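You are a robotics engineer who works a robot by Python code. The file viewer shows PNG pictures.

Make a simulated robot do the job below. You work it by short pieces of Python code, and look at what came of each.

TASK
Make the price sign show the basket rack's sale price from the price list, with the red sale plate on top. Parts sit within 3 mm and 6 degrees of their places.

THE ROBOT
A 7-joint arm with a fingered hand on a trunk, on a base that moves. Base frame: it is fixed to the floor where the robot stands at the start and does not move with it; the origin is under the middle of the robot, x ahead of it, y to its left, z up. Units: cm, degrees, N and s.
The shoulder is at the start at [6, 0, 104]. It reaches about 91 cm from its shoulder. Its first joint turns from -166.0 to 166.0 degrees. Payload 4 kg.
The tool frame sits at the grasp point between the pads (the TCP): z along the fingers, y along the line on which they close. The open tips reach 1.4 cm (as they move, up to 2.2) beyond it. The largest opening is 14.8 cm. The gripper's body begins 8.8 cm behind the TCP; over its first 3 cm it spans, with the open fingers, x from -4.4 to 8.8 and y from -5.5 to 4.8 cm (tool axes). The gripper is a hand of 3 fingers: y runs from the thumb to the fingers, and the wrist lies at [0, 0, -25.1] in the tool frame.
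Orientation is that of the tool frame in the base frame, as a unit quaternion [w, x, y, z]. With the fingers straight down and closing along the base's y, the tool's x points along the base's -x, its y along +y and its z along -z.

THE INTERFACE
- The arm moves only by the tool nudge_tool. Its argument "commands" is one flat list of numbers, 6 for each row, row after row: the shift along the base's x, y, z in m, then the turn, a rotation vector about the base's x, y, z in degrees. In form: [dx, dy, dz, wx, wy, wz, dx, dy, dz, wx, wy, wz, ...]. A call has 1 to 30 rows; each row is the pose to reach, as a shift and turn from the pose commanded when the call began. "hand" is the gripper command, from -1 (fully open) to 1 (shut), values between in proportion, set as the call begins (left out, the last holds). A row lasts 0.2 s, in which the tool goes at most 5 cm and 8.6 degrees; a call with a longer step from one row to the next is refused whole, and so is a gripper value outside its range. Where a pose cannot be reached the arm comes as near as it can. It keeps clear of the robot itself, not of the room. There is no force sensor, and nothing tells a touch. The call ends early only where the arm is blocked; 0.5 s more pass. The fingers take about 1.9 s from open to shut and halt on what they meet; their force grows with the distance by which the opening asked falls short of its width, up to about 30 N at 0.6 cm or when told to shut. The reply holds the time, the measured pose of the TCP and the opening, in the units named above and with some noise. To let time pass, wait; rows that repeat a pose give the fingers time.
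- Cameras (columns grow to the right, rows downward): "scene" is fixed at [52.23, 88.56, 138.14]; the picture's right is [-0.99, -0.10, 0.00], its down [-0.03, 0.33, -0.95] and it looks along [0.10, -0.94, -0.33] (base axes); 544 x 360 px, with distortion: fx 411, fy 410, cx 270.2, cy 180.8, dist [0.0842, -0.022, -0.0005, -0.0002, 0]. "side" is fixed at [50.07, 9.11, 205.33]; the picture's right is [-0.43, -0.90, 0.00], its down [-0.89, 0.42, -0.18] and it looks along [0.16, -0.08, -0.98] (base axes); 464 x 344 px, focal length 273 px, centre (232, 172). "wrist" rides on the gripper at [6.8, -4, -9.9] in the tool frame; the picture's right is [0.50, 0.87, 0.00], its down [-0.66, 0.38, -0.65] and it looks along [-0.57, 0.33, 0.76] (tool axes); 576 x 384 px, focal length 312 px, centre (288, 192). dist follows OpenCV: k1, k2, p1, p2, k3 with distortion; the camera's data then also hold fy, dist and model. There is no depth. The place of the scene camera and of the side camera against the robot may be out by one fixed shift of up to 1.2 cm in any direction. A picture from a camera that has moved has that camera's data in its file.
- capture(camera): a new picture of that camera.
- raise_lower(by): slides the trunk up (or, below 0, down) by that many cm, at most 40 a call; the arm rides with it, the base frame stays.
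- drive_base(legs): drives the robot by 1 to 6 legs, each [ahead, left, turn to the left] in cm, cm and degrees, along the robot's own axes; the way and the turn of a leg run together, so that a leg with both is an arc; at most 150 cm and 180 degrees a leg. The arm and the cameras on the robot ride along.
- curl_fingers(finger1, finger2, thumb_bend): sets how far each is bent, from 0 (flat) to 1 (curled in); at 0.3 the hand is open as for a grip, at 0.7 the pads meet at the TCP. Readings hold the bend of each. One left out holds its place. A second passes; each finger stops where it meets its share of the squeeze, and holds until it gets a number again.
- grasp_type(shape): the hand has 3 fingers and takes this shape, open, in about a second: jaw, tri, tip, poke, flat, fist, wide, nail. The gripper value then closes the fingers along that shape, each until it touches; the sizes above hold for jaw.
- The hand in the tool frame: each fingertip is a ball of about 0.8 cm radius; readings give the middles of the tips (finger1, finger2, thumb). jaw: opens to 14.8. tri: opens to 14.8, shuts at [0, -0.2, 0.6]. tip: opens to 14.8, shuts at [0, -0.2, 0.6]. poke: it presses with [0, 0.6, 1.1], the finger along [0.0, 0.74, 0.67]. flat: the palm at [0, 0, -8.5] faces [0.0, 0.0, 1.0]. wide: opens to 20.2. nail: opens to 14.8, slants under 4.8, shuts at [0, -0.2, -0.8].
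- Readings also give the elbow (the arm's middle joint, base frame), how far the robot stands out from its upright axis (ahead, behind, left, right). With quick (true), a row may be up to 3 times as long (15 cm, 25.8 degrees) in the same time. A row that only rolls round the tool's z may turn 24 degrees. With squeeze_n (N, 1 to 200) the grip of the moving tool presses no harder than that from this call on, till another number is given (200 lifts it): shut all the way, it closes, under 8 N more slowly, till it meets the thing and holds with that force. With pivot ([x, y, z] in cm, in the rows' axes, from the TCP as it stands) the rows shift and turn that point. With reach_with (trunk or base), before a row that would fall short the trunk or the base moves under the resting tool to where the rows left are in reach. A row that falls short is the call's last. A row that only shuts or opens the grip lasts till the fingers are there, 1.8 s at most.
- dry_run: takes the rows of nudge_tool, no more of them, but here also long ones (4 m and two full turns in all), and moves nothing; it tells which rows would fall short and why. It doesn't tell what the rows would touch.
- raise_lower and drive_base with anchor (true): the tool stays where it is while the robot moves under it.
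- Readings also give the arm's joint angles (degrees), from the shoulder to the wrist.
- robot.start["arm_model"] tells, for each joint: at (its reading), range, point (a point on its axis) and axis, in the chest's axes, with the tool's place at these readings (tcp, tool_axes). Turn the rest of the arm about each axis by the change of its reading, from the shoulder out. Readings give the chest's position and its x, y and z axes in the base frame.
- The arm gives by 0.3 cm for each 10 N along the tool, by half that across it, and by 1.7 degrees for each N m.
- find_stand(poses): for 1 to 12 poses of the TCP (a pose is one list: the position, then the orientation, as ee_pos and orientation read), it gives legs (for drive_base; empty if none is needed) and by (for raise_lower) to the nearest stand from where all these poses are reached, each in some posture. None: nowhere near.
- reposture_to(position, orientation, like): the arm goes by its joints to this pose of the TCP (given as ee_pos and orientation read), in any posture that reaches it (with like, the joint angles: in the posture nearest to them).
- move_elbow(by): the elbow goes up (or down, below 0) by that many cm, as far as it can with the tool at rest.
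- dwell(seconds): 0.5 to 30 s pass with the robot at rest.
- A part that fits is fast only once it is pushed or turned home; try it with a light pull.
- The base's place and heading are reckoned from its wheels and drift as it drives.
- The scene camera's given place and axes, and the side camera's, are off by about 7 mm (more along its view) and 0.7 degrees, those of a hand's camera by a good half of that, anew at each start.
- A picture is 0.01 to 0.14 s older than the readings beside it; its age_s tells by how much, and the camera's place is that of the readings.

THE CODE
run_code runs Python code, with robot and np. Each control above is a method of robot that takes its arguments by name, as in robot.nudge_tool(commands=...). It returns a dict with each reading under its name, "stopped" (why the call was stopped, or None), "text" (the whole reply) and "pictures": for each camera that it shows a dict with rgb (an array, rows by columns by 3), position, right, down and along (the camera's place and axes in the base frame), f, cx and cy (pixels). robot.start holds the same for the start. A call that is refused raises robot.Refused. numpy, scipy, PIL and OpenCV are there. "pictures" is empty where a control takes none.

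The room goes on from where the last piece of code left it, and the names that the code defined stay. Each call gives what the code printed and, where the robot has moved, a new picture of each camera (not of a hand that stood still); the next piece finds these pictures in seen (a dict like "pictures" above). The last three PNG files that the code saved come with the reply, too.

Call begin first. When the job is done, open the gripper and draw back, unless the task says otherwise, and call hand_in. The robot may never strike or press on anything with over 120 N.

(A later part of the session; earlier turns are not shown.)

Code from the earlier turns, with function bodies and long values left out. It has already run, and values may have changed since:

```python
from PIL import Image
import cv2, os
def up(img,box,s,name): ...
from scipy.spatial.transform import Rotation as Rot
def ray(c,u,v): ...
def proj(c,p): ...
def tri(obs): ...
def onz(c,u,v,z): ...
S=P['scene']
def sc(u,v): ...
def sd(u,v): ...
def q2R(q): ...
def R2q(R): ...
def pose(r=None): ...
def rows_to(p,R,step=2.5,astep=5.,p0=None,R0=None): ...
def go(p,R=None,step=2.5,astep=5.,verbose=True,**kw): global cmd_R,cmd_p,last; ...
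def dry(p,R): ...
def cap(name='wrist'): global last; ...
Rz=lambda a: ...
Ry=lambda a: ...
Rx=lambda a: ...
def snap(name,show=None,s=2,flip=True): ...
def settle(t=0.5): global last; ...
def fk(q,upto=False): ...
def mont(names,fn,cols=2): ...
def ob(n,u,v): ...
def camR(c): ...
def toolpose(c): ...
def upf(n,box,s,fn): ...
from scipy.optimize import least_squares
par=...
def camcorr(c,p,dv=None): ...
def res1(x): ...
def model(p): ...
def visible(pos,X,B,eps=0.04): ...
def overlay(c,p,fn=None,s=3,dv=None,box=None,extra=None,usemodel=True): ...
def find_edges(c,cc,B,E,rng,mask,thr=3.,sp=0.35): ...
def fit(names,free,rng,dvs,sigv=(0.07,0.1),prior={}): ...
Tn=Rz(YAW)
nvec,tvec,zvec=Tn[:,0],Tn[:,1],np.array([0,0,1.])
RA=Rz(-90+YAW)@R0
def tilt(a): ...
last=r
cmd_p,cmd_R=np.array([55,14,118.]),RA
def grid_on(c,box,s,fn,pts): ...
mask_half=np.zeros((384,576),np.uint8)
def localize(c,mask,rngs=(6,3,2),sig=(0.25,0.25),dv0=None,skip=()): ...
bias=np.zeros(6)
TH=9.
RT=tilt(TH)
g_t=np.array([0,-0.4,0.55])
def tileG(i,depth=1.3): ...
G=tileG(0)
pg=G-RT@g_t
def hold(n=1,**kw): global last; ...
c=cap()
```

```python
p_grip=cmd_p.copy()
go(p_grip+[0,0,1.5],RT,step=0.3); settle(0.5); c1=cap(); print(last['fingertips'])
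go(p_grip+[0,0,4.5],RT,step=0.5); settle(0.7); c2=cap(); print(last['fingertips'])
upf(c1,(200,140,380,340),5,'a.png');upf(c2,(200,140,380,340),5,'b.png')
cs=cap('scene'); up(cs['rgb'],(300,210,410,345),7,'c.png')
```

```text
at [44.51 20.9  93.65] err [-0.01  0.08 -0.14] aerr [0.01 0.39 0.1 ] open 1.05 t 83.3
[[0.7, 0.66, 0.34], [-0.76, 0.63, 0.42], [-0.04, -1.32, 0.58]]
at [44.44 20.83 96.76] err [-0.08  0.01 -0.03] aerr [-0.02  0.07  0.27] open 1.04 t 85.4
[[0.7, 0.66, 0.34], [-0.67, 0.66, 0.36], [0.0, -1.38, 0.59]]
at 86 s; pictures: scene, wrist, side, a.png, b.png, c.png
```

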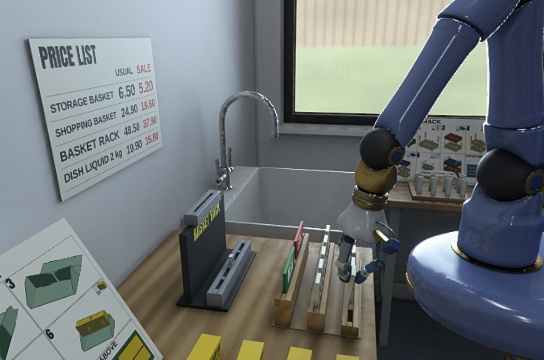

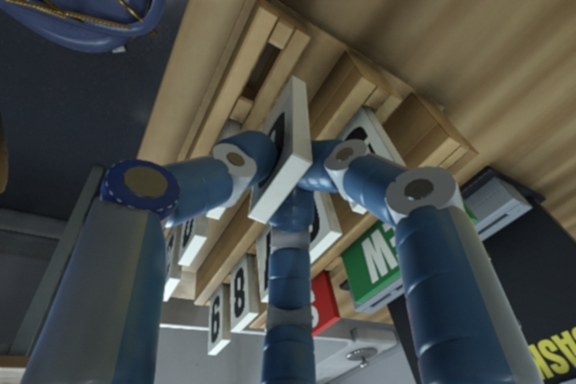

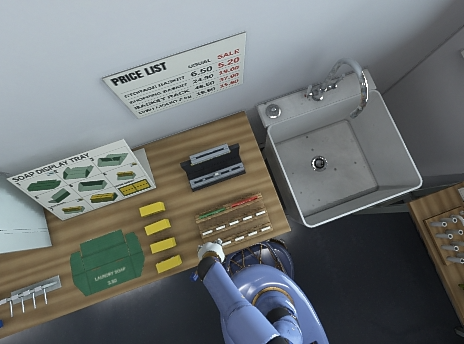

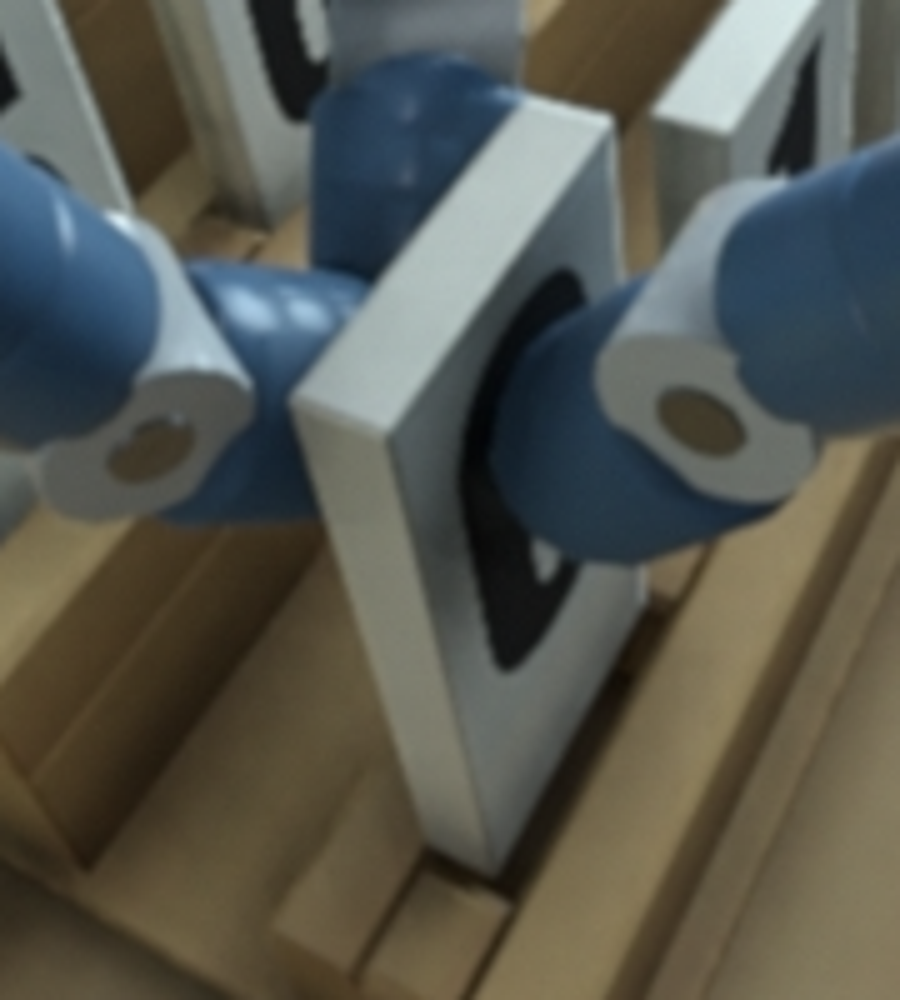

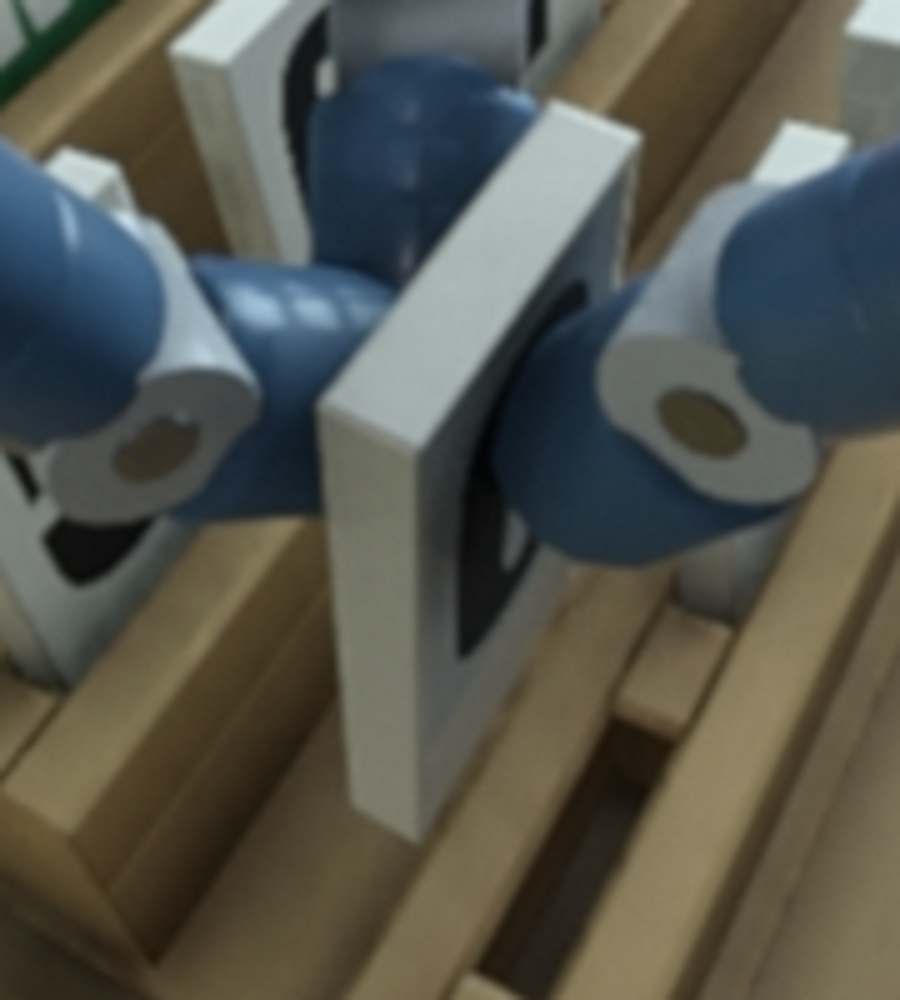

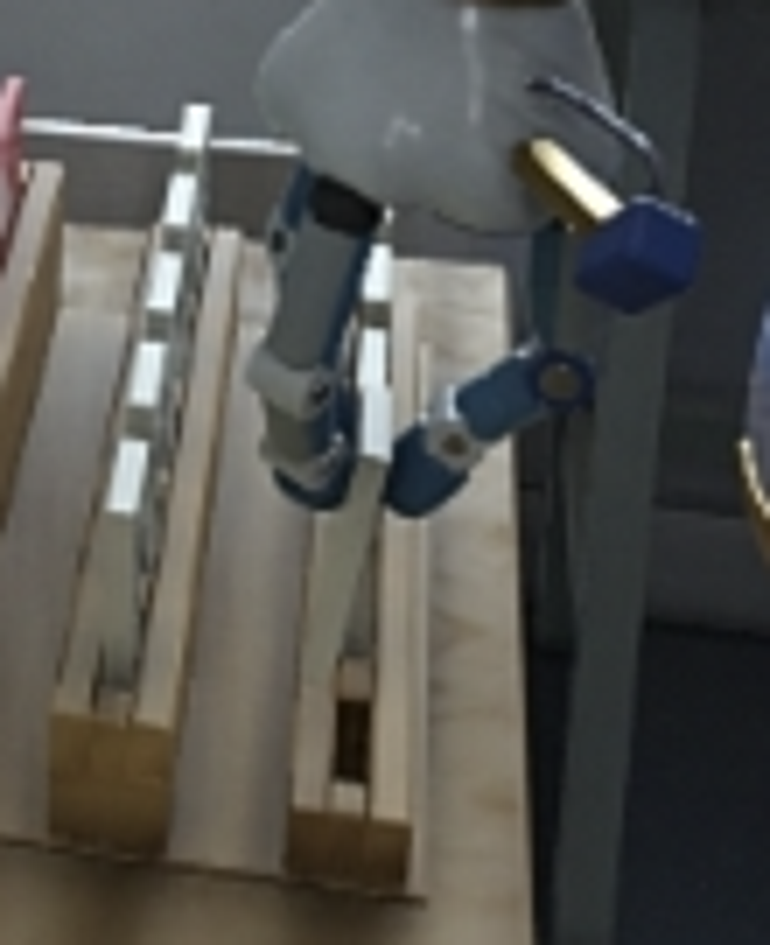

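```python
mask_grip=np.zeros((384,576),np.uint8)
cv2.fillPoly(mask_grip,[np.array([(20,384),(92,200),(98,168),(130,153),(170,158),(210,150),(232,132),(255,126),(275,135),(281,155),(272,178),(248,190),(225,205),(172,232),(168,384)]),
 np.array([(548,384),(470,215),(462,178),(425,162),(385,165),(365,135),(312,136),(316,165),(300,186),(320,196),(355,200),(390,232),(412,384)]),
 np.array([(270,222),(296,188),(316,195),(318,384),(258,384)])],1)
def camtool(c):
    """calibrated camera expressed in the tool frame"""
    cc=camcorr(c,par); tp,tR=toolpose(c)
    return dict(position=tR.T@(cc['position']-tp),right=tR.T@cc['right'],down=tR.T@cc['down'],along=tR.T@cc['along'],f=cc['f'],cx=cc['cx'],cy=cc['cy'],rgb=c['rgb'])
Q0=RA.T@Tn   # part axes (a,b,z) in tool frame when aligned
def part_model(x,dims):
    ht,hw,H=dims
    R=Q0@Rot.from_rotvec(x[3:6],degrees=True).as_matrix(); O=x[:3]  # O = middle of top face, tool frame
    f=lambda a,b,z:O+R@np.array([a,b,z]); cs=[(-ht,-hw),(-ht,hw),(ht,hw),(ht,-hw)];E=[]
    for i in range(4):
        E+=[('p',f(*cs[i],0),f(*cs[(i+1)%4],0)),('p',f(*cs[i],-H),f(*cs[(i+1)%4],-H)),('p',f(*cs[i],0),f(*cs[i],-H))]
    return [('p',O,R,np.array([-ht,-hw,-H]),np.array([ht,hw,0]))],E,R
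def fit_part(c,x0,dims,mask=None,rngs=(6,3,2),freeH=False,thr=2.):
    mask=mask_grip if mask is None else mask
    ct=camtool(c);x=np.r_[x0[:6],dims[2]]
    for rng in rngs:
        B,E,_=part_model(x,(dims[0],dims[1],x[6]));m=find_edges(c,ct,B,E,rng,mask,thr=thr,sp=0.12);ei=m[:,0].astype(int)
        def res(y):
            B,E,_=part_model(y,(dims[0],dims[1],y[6]));A=np.array([e[1] for e in E]);Bb=np.array([e[2] for e in E])
            X=A[ei]+m[:,1:2]*(Bb[ei]-A[ei]);r=((proj(ct,X)-m[:,2:4])*m[:,4:6]).sum(1);k=0.4 if rng<5 else 1.5
            return np.r_[np.sign(r)*np.sqrt(k*k*np.log1p(r**2/k/k)+1e-12),(y[:3]-x0[:3])/0.5,(y[3:6]-x0[3:6])/8,(y[6]-dims[2])/(1 if freeH else 0.002)]
        s=least_squares(res,x);x=s.x
    sd_=np.sqrt(np.diag(np.linalg.inv(s.jac.T@s.jac)))
    print('part n',len(m),'med %.2f'%np.median(abs(s.fun[:-7])),x,'sd',sd_)
    return x
def draw_part(c,x,dims,fn,box=(200,140,380,340),s=5,world=False):
    ct=camtool(c);B,E,_=part_model(x,dims)
    im=overlay(c,par,None,s,c.get('dv'),usemodel=world)[::-1,::-1].copy()
    for name,a,b in E:
        X=a+np.linspace(0,1,int(np.linalg.norm(b-a)/0.12)+2)[:,None]*(b-a);X=X[visible(ct['position'],X,B)]
        if len(X):
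            for u,v in proj(ct,X): cv2.circle(im,(int(round((u+.5)*s-.5)),int(round((v+.5)*s-.5))),1,(0,255,0),-1)
    im=im[::-1,::-1][box[1]*s:box[3]*s,box[0]*s:box[2]*s]; Image.fromarray(np.ascontiguousarray(im)).save(fn)
def init_part(c,clicks,dims,box=(200,140),s=5,freeH=True):
    ct=camtool(c)
    def res(x):
        R=Q0@Rot.from_rotvec(x[3:6],degrees=True).as_matrix();o=[]
        for (a,b,z),(u,v) in clicks:
            o+=list(proj(ct,x[:3]+R@np.array([a*dims[0],b*dims[1],-z*x[6]]))[0]-[575-(box[0]+u/s-.5),383-(box[1]+v/s-.5)])
        return np.r_[o,(x[6]-dims[2])/(1 if freeH else .01)]
    return least_squares(res,np.r_[0,-.4,-.8,0,0,0,dims[2]]).x
TD=(0.41,1.81,6.5)
x=init_part(c2,[((1,1,0),(320,405)),((-1,1,0),(415,450)),((1,-1,0),(555,103)),((-1,-1,0),(640,140)),((1,1,1),(355,805)),((-1,1,1),(417,843))],TD);print(x)
x2=fit_part(c2,x,(0.41,1.81,x[6]),freeH=True); draw_part(c2,x2,(0.41,1.81,x2[6]),'a.png')
x=init_part(c1,[((1,1,0),(293,400)),((-1,1,0),(385,437)),((1,-1,0),(525,95)),((-1,-1,0),(612,120)),((1,1,1),(427,845)),((-1,1,1),(497,878))],TD);print(x)
x1=fit_part(c1,x,(0.41,1.81,x[6]),freeH=True); draw_part(c1,x1,(0.41,1.81,x1[6]),'b.png')
```

```text
[-0.09 -0.26 -0.68  0.6  -0.54 -0.19  7.3 ]
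part n 245 med 0.11 [ 0.02 -0.32 -0.84 -0.23 -1.21 -0.12  7.52] sd [0.03 0.02 0.05 0.48 0.31 0.23 0.23]
[ 0.01 -0.06 -0.81  0.22  8.46  0.79  7.14]
part n 217 med 0.06 [ 0.03 -0.07 -0.83 -0.96  7.39 -0.1   7.56] sd [0.03 0.02 0.05 0.45 0.44 0.26 0.22]
at 86 s; pictures: a.png, b.png
```

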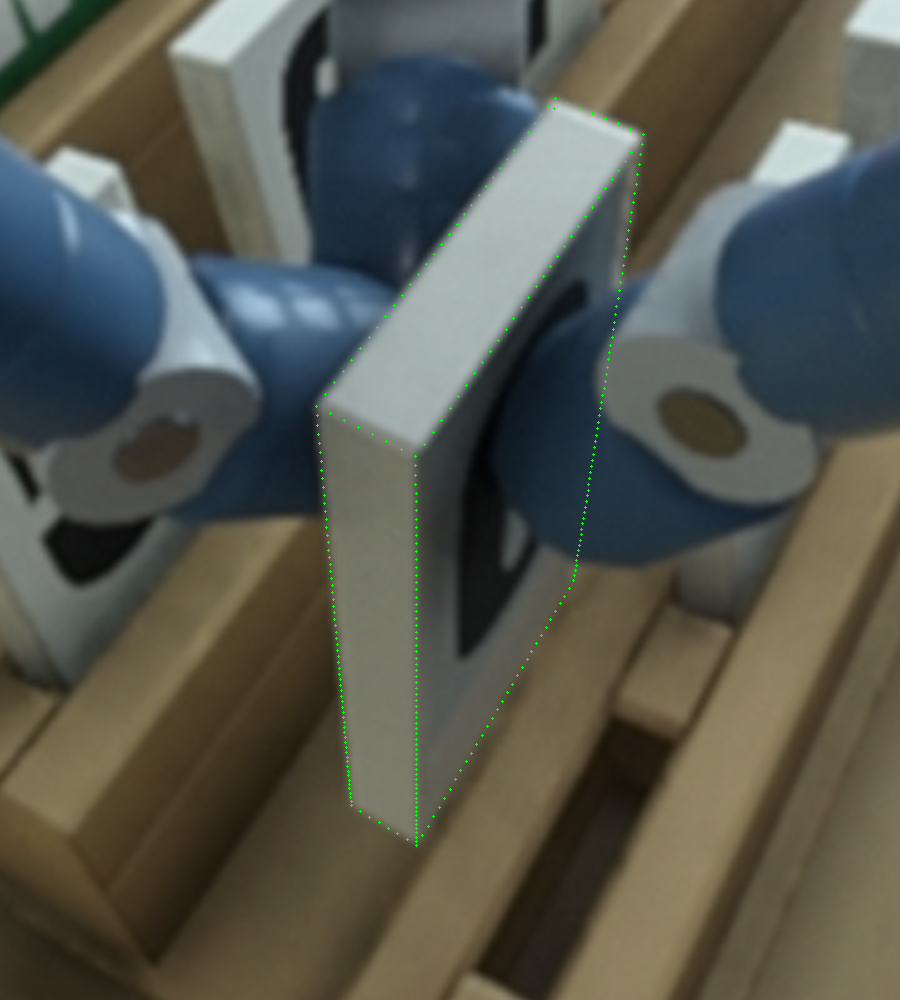

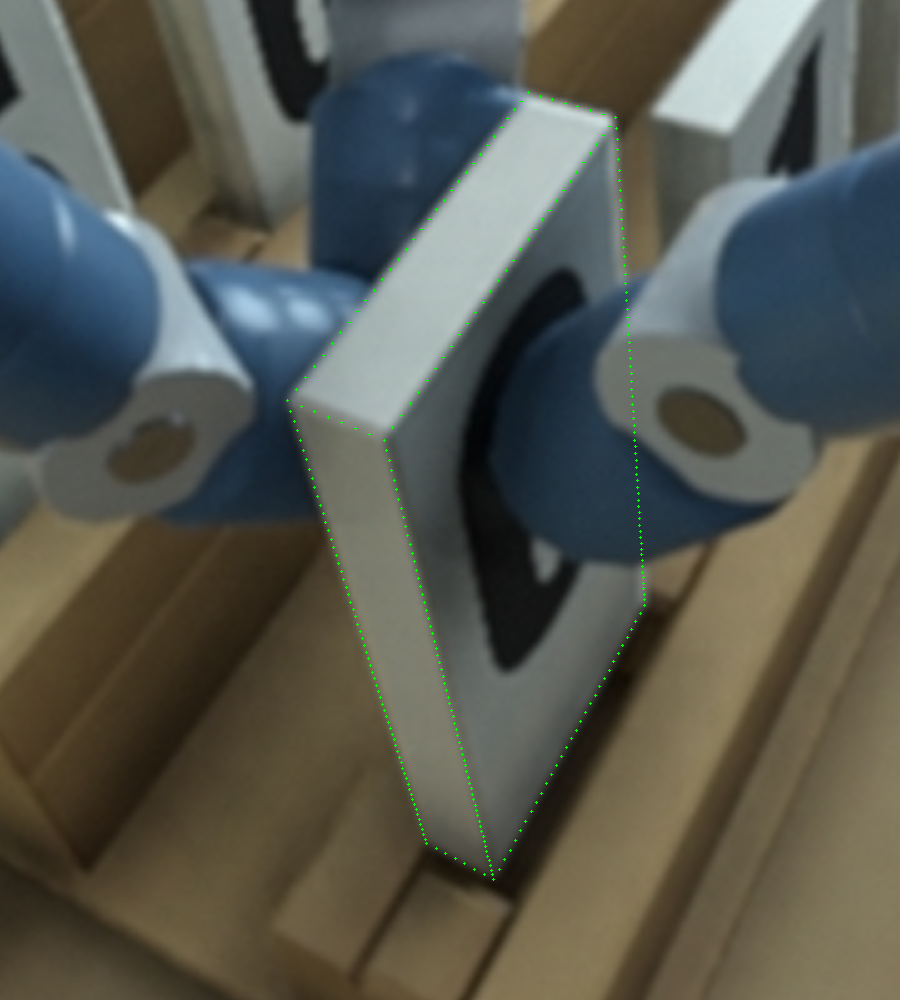

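```python
gone={0}
def undist(c):
    K=np.array([[c['f'],0,c['cx']],[0,c['fy'],c['cy']],[0,0,1.]]);K2=np.array([[c['f'],0,c['cx']],[0,c['f'],c['cy']],[0,0,1.]])
    m1,m2=cv2.initUndistortRectifyMap(K,np.array(c['dist']),None,K2,(544,360),cv2.CV_32FC1)
    im=np.zeros((384,576,3),np.uint8); im[:360,:544]=cv2.remap(c['rgb'],m1,m2,cv2.INTER_CUBIC); return im
def scam(c,d):
    R=Rot.from_rotvec(d[3:6],degrees=True).as_matrix()@camR(S)
    return dict(position=S['position']+d[:3],right=R[:,0],down=R[:,1],along=R[:,2],f=S['f'],cx=S['cx'],cy=S['cy'],rgb=c['und'])
S0=dict(S);S0['und']=undist(S)
gone=set();B,E=model(par);gone={0}
A=np.array([e[1] for e in E]);Bb=np.array([e[2] for e in E]);nomask=np.zeros((384,576),np.uint8);nomask[356:]=1
# start from clicked points
pp=[(np.array([par[f'x{i}'],par[f'y{i}'],par['zt1'] if i<5 else par['zt2']]),sc(*uv)[1:]) for i,uv in ((5,(790,540)),(9,(840,285)),(0,(958,605)),(4,(971,338)))]
SO=np.array([par['sx'],par['sy'],0]);SR=Rz(par['syaw'])
pp+=[(SO+SR@np.array(v),sc(*uv)[1:]) for v,uv in (((par['b0'],par['wb'],par['z0']),(338,707)),((par['h0'],par['wh'],par['zh']),(187,227)),((par['h0'],-par['wh'],par['zh']),(303,105)))]
def r_(d):
    cc=scam(S0,d);cc['dist']=S['dist'];cc['fy']=S['fy']
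    return np.r_[np.concatenate([proj(cc,X)[0]-uv for X,uv in pp]),d[:3]/1.0,d[3:]/0.7]
ds=least_squares(r_,np.zeros(6)).x;print(ds)
for rng in (2,1.5):
    m=find_edges(S0,scam(S0,ds),B,E,rng,nomask,sp=0.5);ei=m[:,0].astype(int);X=A[ei]+m[:,1:2]*(Bb[ei]-A[ei])
    def r_(d):
        r=((proj(scam(S0,d),X)-m[:,2:4])*m[:,4:6]).sum(1);k=.3
        return np.r_[np.sign(r)*np.sqrt(k*k*np.log1p(r**2/k/k)+1e-12),d[:3]/1.0,d[3:]/0.7]
    s=least_squares(r_,ds);ds=s.x;print(ds,len(m),np.median(abs(s.fun)))
def sdraw(c,fn,box,s=7,extra=(),EB=None,usemodel=True):
    if 'und' not in c: c['und']=undist(c)
    cc=scam(c,ds);B,E=model(par);B=B+list(EB or [])
    im=cv2.resize(c['und'],None,fx=s,fy=s,interpolation=cv2.INTER_CUBIC)
    for name,a,b in (E if usemodel else [])+list(extra):
        X=a+np.linspace(0,1,int(np.linalg.norm(b-a)/0.3)+2)[:,None]*(b-a);X=X[visible(cc['position'],X,B)]
        if len(X):
            for u,v in proj(cc,X): cv2.circle(im,(int(round((u+.5)*s-.5)),int(round((v+.5)*s-.5))),1,(0,255,0) if name=='p' else (255,0,255),-1)
    Image.fromarray(im[box[1]*s:box[3]*s,box[0]*s:box[2]*s]).save(fn)
sdraw(S0,'a.png',(165,175,380,345),5)
go(cmd_p+[0,0,10],RT,step=1.5); go([52,42,119],tilt(4),step=2); settle(0.7)
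c3=cap();cs3=cap('scene')
x3=fit_part(c3,x2,(0.41,1.81,7.3),freeH=True); draw_part(c3,x3,(0.41,1.81,x3[6]),'b.png')
def part_world(x,dims,Pt,Rt):
    B,E,R=part_model(x,dims)
    return [('p',Pt+Rt@B[0][1],Rt@R,B[0][3],B[0][4])],[(n,Pt+Rt@a,Pt+Rt@b) for n,a,b in E]
PB,PE=part_world(x3,(0.41,1.81,x3[6]),*toolpose(c3))
cs3['und']=undist(cs3);u,v=proj(scam(cs3,ds),cmd_p)[0].astype(int)
sdraw(cs3,'c.png',(u-40,v-30,u+40,v+70),10,PE,PB,False);print(u,v)
```

```text
[ 0.09  1.54  1.07  0.39 -0.25  0.25]
[ 0.13  1.46  1.4   0.53 -0.33  0.21] 855 0.21614360330236157
[ 0.14  1.47  1.41  0.52 -0.32  0.21] 845 0.21684522207273138
at [ 44.48  20.78 106.84] err [-0.04 -0.04  0.05] aerr [ 0.07 -0.02  0.19] open 1.05 t 87.8
at [ 52.13  41.96 118.92] err [ 0.13 -0.04 -0.08] aerr [-0.19 -0.13 -0.05] open 1.1 t 90.9
part n 250 med 0.13 [-0.01 -0.36 -0.8  -2.33 -4.57 -1.    8.11] sd [0.04 0.02 0.05 0.51 0.3  0.24 0.29]
314 207
at 92 s; pictures: scene, wrist, side, a.png, b.png, c.png
```

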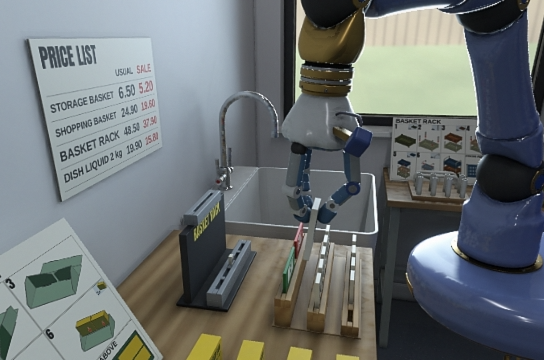

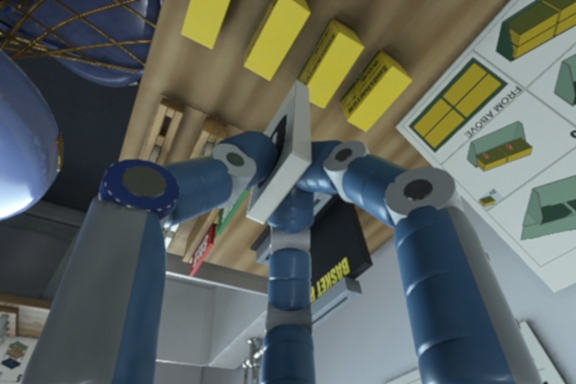

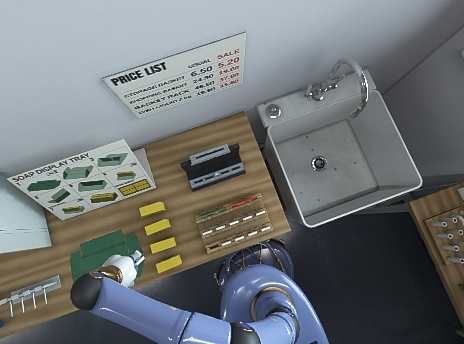

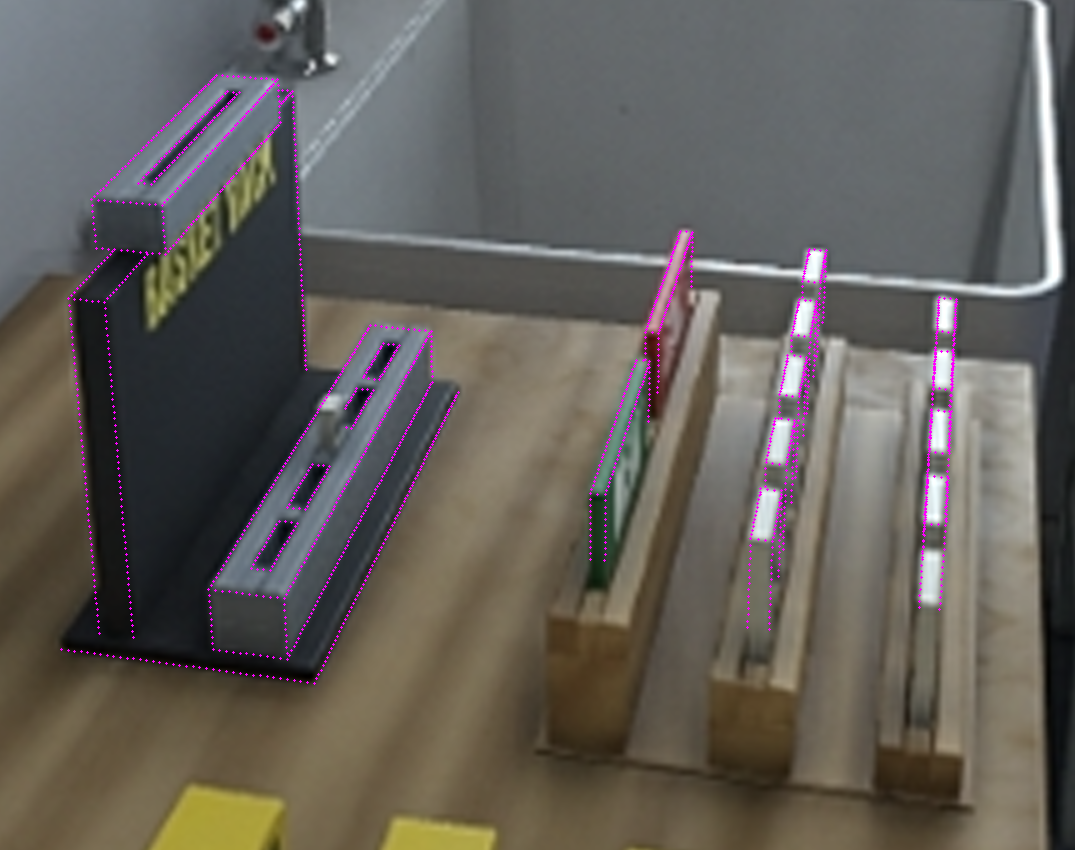

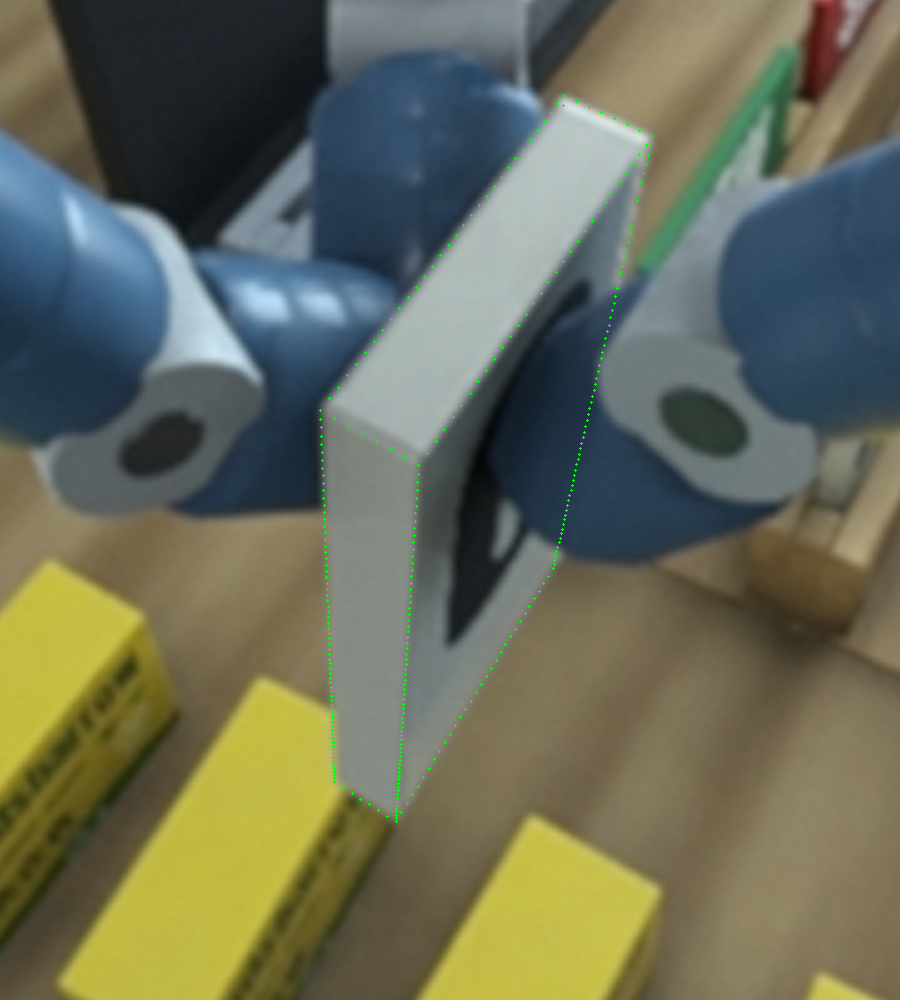

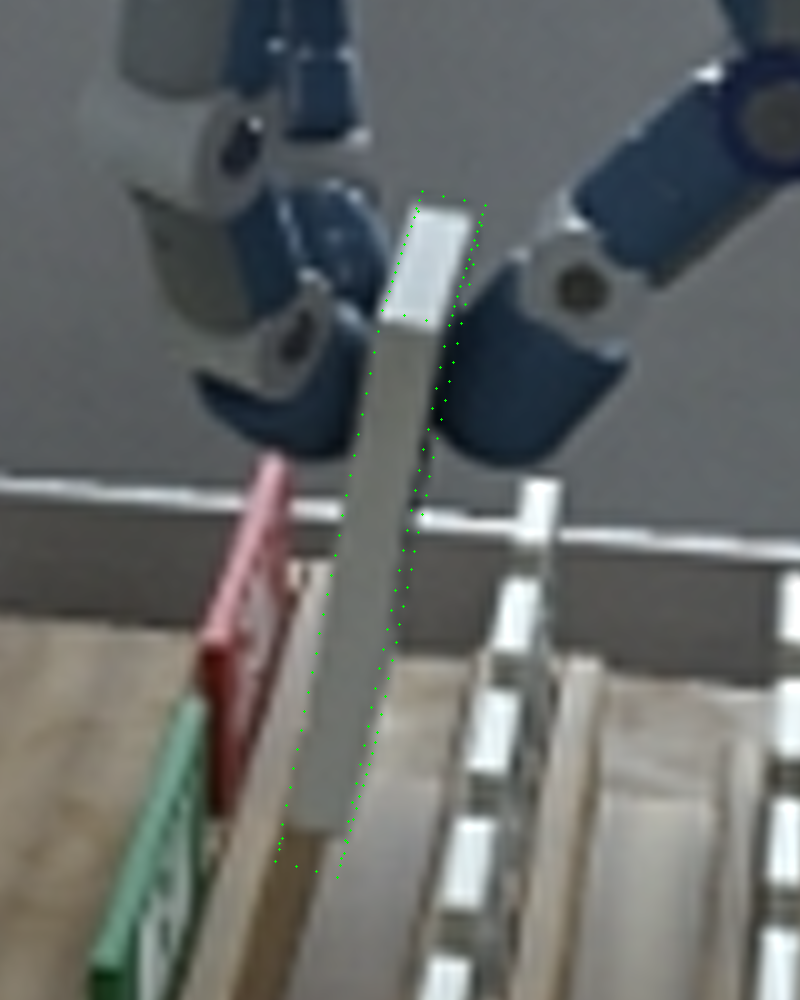

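```python
TD=(0.41,1.81,7.45)
xx=fit_part(c2,x2,TD);xx=fit_part(c3,x3,TD)
for i in range(3):
    settle(3); c=cap(); xx=fit_part(c,xx,TD,rngs=(4,2)); print(last['fingertips'],last['bend'],last['opening'])
cs=cap('scene');PB,PE=part_world(xx,TD,*toolpose(c))
sdraw(cs,'c.png',(u-40,v-30,u+40,v+70),10,PE,PB,False)
```

```text
part n 245 med 0.10 [ 0.02 -0.32 -0.85 -0.11 -1.13 -0.09  7.45] sd [0.03 0.02 0.04 0.2  0.1  0.21 0.  ]
part n 241 med 0.16 [-0.   -0.37 -0.83 -0.89 -3.85 -0.84  7.45] sd [0.04 0.02 0.05 0.27 0.11 0.22 0.  ]
part n 241 med 0.17 [-0.01 -0.37 -0.83 -0.86 -3.85 -0.85  7.45] sd [0.04 0.02 0.05 0.28 0.11 0.22 0.  ]
[[0.7, 0.57, 0.26], [-0.59, 0.68, 0.28], [0.06, -1.34, 0.55]] [0.71, 0.71, 0.67] 1.16
part n 242 med 0.16 [-0.   -0.37 -0.83 -0.86 -3.86 -0.82  7.45] sd [0.04 0.02 0.05 0.27 0.11 0.22 0.  ]
[[0.7, 0.57, 0.26], [-0.59, 0.68, 0.28], [0.06, -1.34, 0.55]] [0.71, 0.71, 0.67] 1.16
part n 242 med 0.16 [-0.   -0.37 -0.83 -0.91 -3.86 -0.83  7.45] sd [0.04 0.02 0.05 0.28 0.11 0.22 0.  ]
[[0.7, 0.57, 0.26], [-0.59, 0.68, 0.28], [0.06, -1.34, 0.55]] [0.71, 0.71, 0.67] 1.16
at 101 s; pictures: scene, wrist, side, c.png
```

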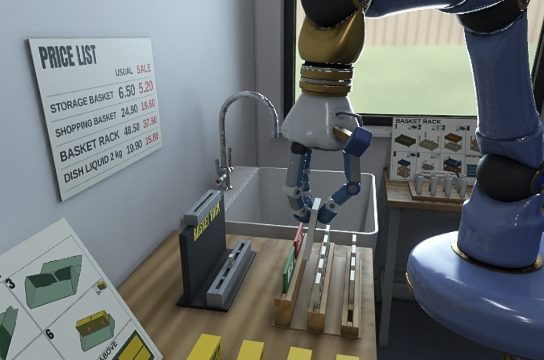

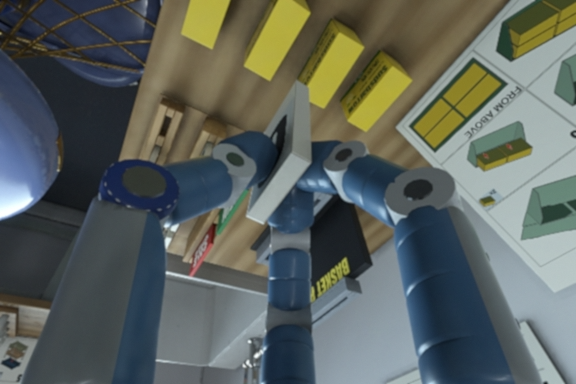

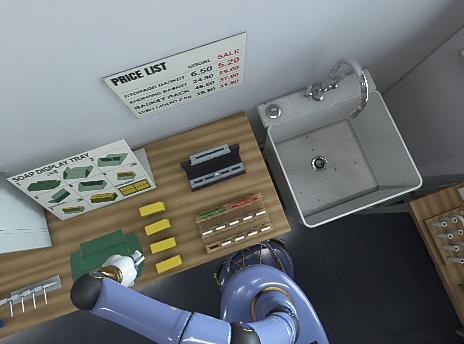

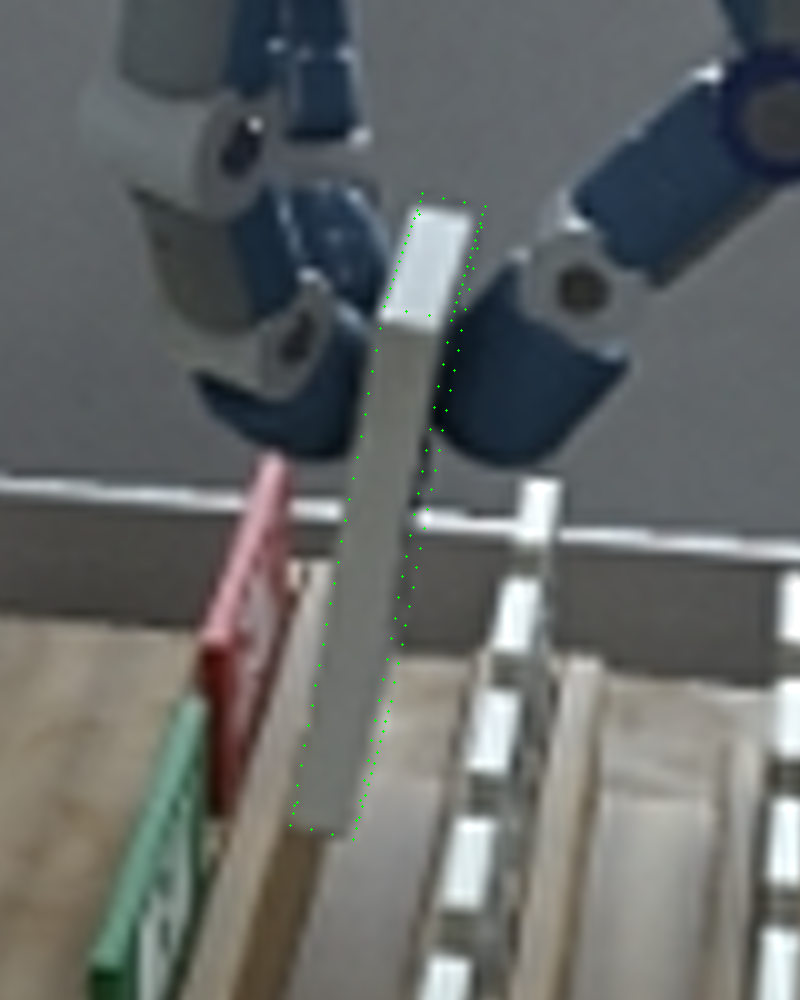

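```python
TD=(0.41,1.81,7.35)
SO=np.array([par['sx'],par['sy'],0]);SR=Rz(par['syaw'])
slot_b=[par['s2'],par['s1'],-par['s1'],-par['s2']]
def slotP(k): return SO+SR@np.array([0,slot_b[k],par['zr']])
def tool_for(x,dims,T,phi,roll=0.):
    """tool pose putting the part's bottom middle at T, leaning phi (bottom forward)"""
    _,_,Rp=part_model(x,dims)
    Rw=SR@Ry(-phi)@Rx(roll); Rt=Rw@Rp.T
    return T-Rt@(x[:3]+Rp@np.array([0,0,-dims[2]])),Rt
def part_state(x,dims,Pt,Rt,T):
    _,_,Rp=part_model(x,dims)
    b=Pt+Rt@(x[:3]+Rp@np.array([0,0,-dims[2]])); w=Rot.from_matrix(SR.T@Rt@Rp).as_rotvec(degrees=True)
    return SR.T@(b-T),w
def palm_gap(p,R):
    pts=[p+R@np.array([4.8*np.cos(a),4.8*np.sin(a),z]) for a in np.linspace(0,np.pi,19) for z in(-8.5,-9.5,-10)]
    q=(np.array(pts)-SO)@SR
    d=np.stack([np.maximum(par['h0']-q[:,0],0),np.maximum(abs(q[:,1])-par['wh'],0),np.maximum(q[:,2]-par['zh'],0)],1)
    return round(float(np.linalg.norm(d,axis=1).min()),2), round(float(par['p0']-q[:,0].max()),2)
xx=fit_part(c,xx,TD)
for h in (1,0,-0.7):
    p,R=tool_for(xx,TD,slotP(3)+[0,0,h],7); print(p,palm_gap(p,R))
p,R=tool_for(xx,TD,slotP(3)+[0,0,1.0],7)
go(p+[-6,0,12],R,step=2.5); go(p+[-3,0,2],R,step=1.5); go(p,R,step=0.7); settle(0.7)
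def look(k=None,T=None,dims=None,fn='a.png',mask=None,scene=True,rngs=(6,3,2),pm=None):
    global xx,cw
    dims=dims or TD; T=slotP(k) if T is None else T
    c=cap(); xx=fit_part(c,xx,dims,rngs=rngs,mask=pm)
    mk=(mask_grip if mask is None else mask).copy()
    ct=camtool(c);B,E,_=part_model(xx,dims)
    hull=cv2.convexHull(proj(ct,[e[1] for e in E]+[e[2] for e in E]).astype(np.int32)); t=np.zeros_like(mk);cv2.fillPoly(t,[hull],1)
    mk|=cv2.dilate(t,np.ones((9,9),np.uint8)); c['mask']=mk
    localize(c,mk,rngs=(4,2,2))
    e,w=part_state(xx,dims,c['P'],c['R'],T); print('bottom-target (a,b,z)',e,'rot',w,'palm gap',palm_gap(c['P'],c['R']))
    cw=c
    if fn: draw_part(c,xx,dims,fn,box=(170,150,410,370),s=5,world=True)
    if scene:
        cs=cap('scene');cs['und']=undist(cs);PB,PE=part_world(xx,dims,c['P'],c['R']);u,v=proj(scam(cs,ds),T)[0].astype(int)
        sdraw(cs,'s.png',(u-45,v-90,u+45,v+30),8,PE,PB,True)
    return e,w
e,w=look(3); print(last['joint angles'])
```

```text
part n 240 med 0.18 [-0.   -0.37 -0.84 -0.68 -3.74 -0.8   7.35] sd [0.04 0.02 0.05 0.29 0.11 0.22 0.  ]
[69.39 -1.41 96.27] (1.16, 1.47)
[69.39 -1.41 95.27] (0.71, 1.47)
[69.39 -1.41 94.57] (0.71, 1.47)
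at [ 63.37  -1.38 108.15] err [-0.02  0.03 -0.12] aerr [ 0.03 -0.11 -0.03] open 1.17 t 104.8
at [66.54 -1.47 98.32] err [ 0.15 -0.06  0.05] aerr [-0.06 -0.19 -0.03] open 1.17 t 106.6
at [69.35 -1.19 96.13] err [-0.04  0.22 -0.14] aerr [-0.13 -0.11 -0.2 ] open 1.17 t 108.2
part n 239 med 0.13 [ 0.05 -0.4  -0.89 -0.47 -4.31 -0.72  7.35] sd [0.03 0.02 0.04 0.19 0.1  0.21 0.  ]
loc n 85 med 0.18 dv [-0.18  0.05  0.06 -0.    0.04  0.04] sd [0.03 0.05 0.02] | true-cmd [-0.15  0.07 -0.11] [-0.21 -0.2  -0.18]
bottom-target (a,b,z) [-0.08  0.13  0.95] rot [-0.01 -7.78 -0.09] palm gap (1.21, 1.65)
[7.1, 42.4, -7.8, 82.3, 7.8, 52.4, -11.7]
at 109 s; pictures: scene, wrist, side, a.png, s.png
```

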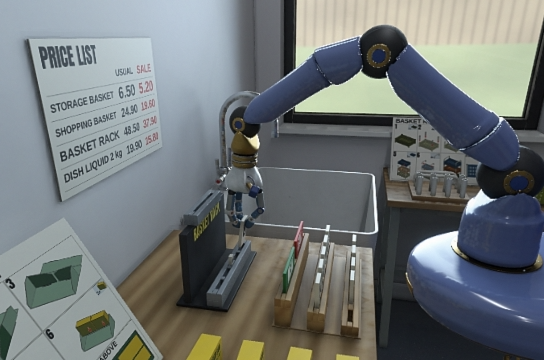

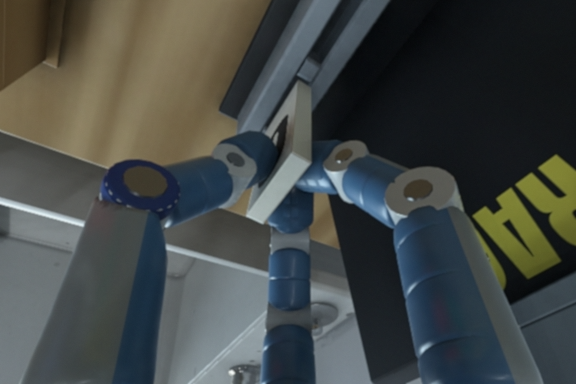

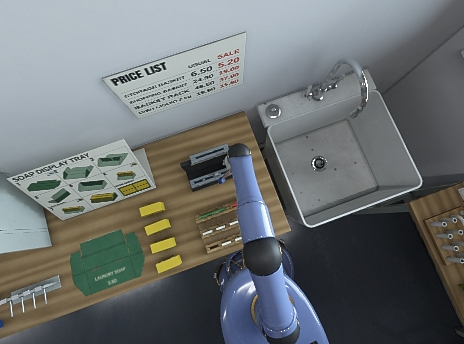

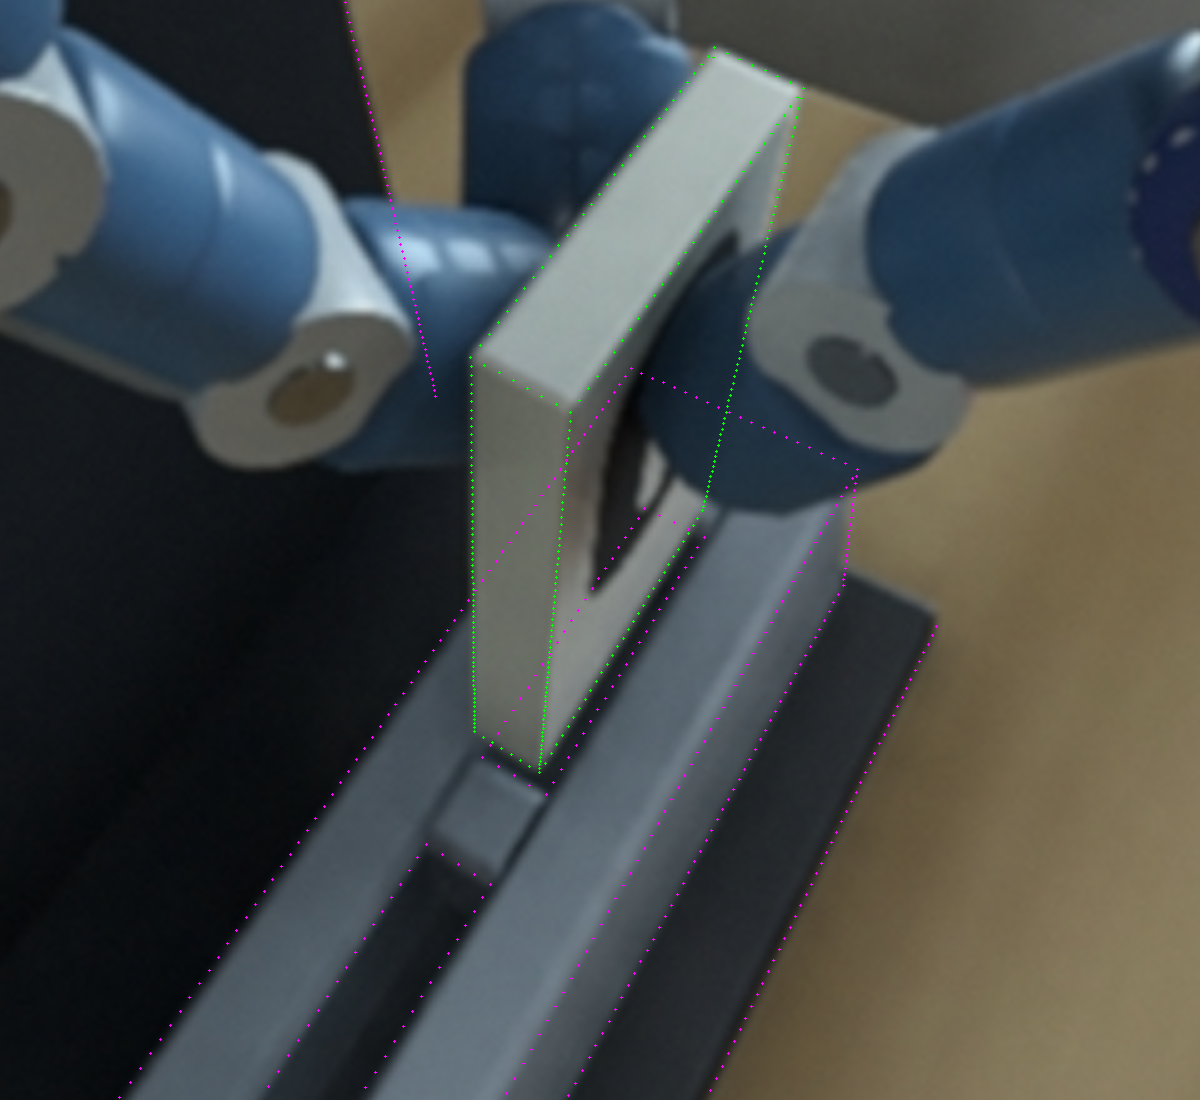

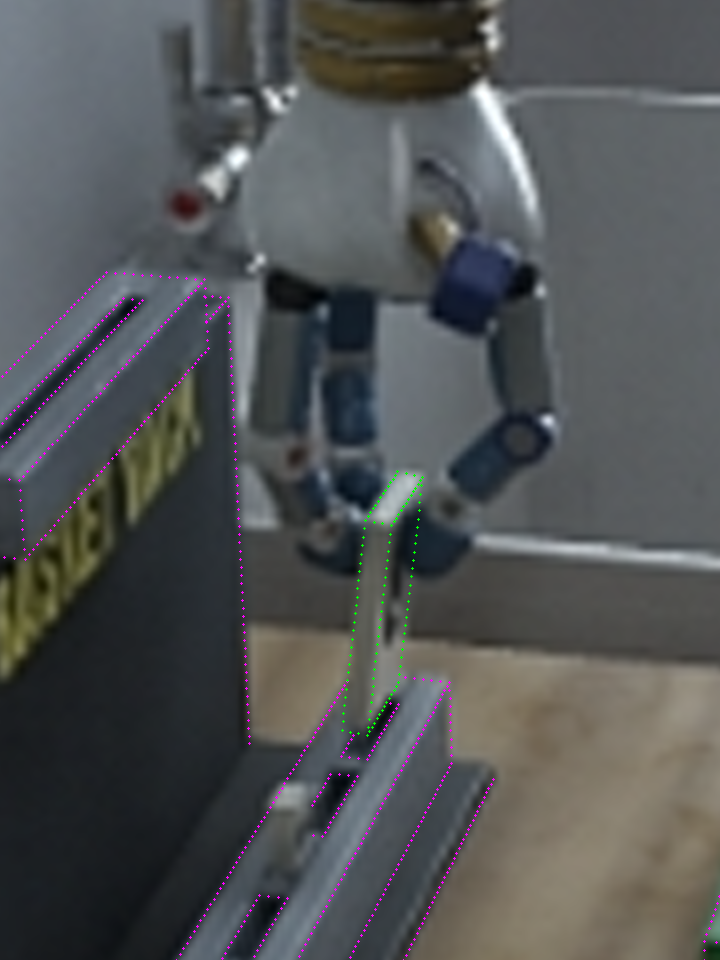

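```python
def correct(T,phi,dims=None,step=0.3,roll=0.):
    """move so that the part's foot goes to T, using the last look's true pose"""
    dims=dims or TD
    p,R=tool_for(xx,dims,T,phi,roll)
    dR=R@cw['R'].T
    return go(cmd_p+(p-cw['P']),dR@cmd_R,step=step,astep=1.5)
correct(slotP(3)+SR@np.array([-0.04,0,0.25]),6.5); settle(0.6)
e,w=look(3)
```

```text
at [69.61 -1.47 95.5 ] err [ 0.05  0.09 -0.09] aerr [ 0.04  0.15 -0.03] open 1.09 t 109.9
part n 239 med 0.13 [ 0.03 -0.39 -0.86 -0.48 -4.46 -0.71  7.35] sd [0.03 0.02 0.04 0.21 0.1  0.22 0.  ]
loc n 80 med 0.16 dv [-0.15  0.05  0.04 -0.04  0.01  0.07] sd [0.03 0.05 0.02] | true-cmd [-0.19  0.01 -0.05] [-0.11  0.19  0.05]
bottom-target (a,b,z) [-0.1  -0.08  0.28] rot [ 0.1  -6.26  0.23] palm gap (0.53, 1.25)
at 110 s; pictures: scene, wrist, side, a.png, s.png
```

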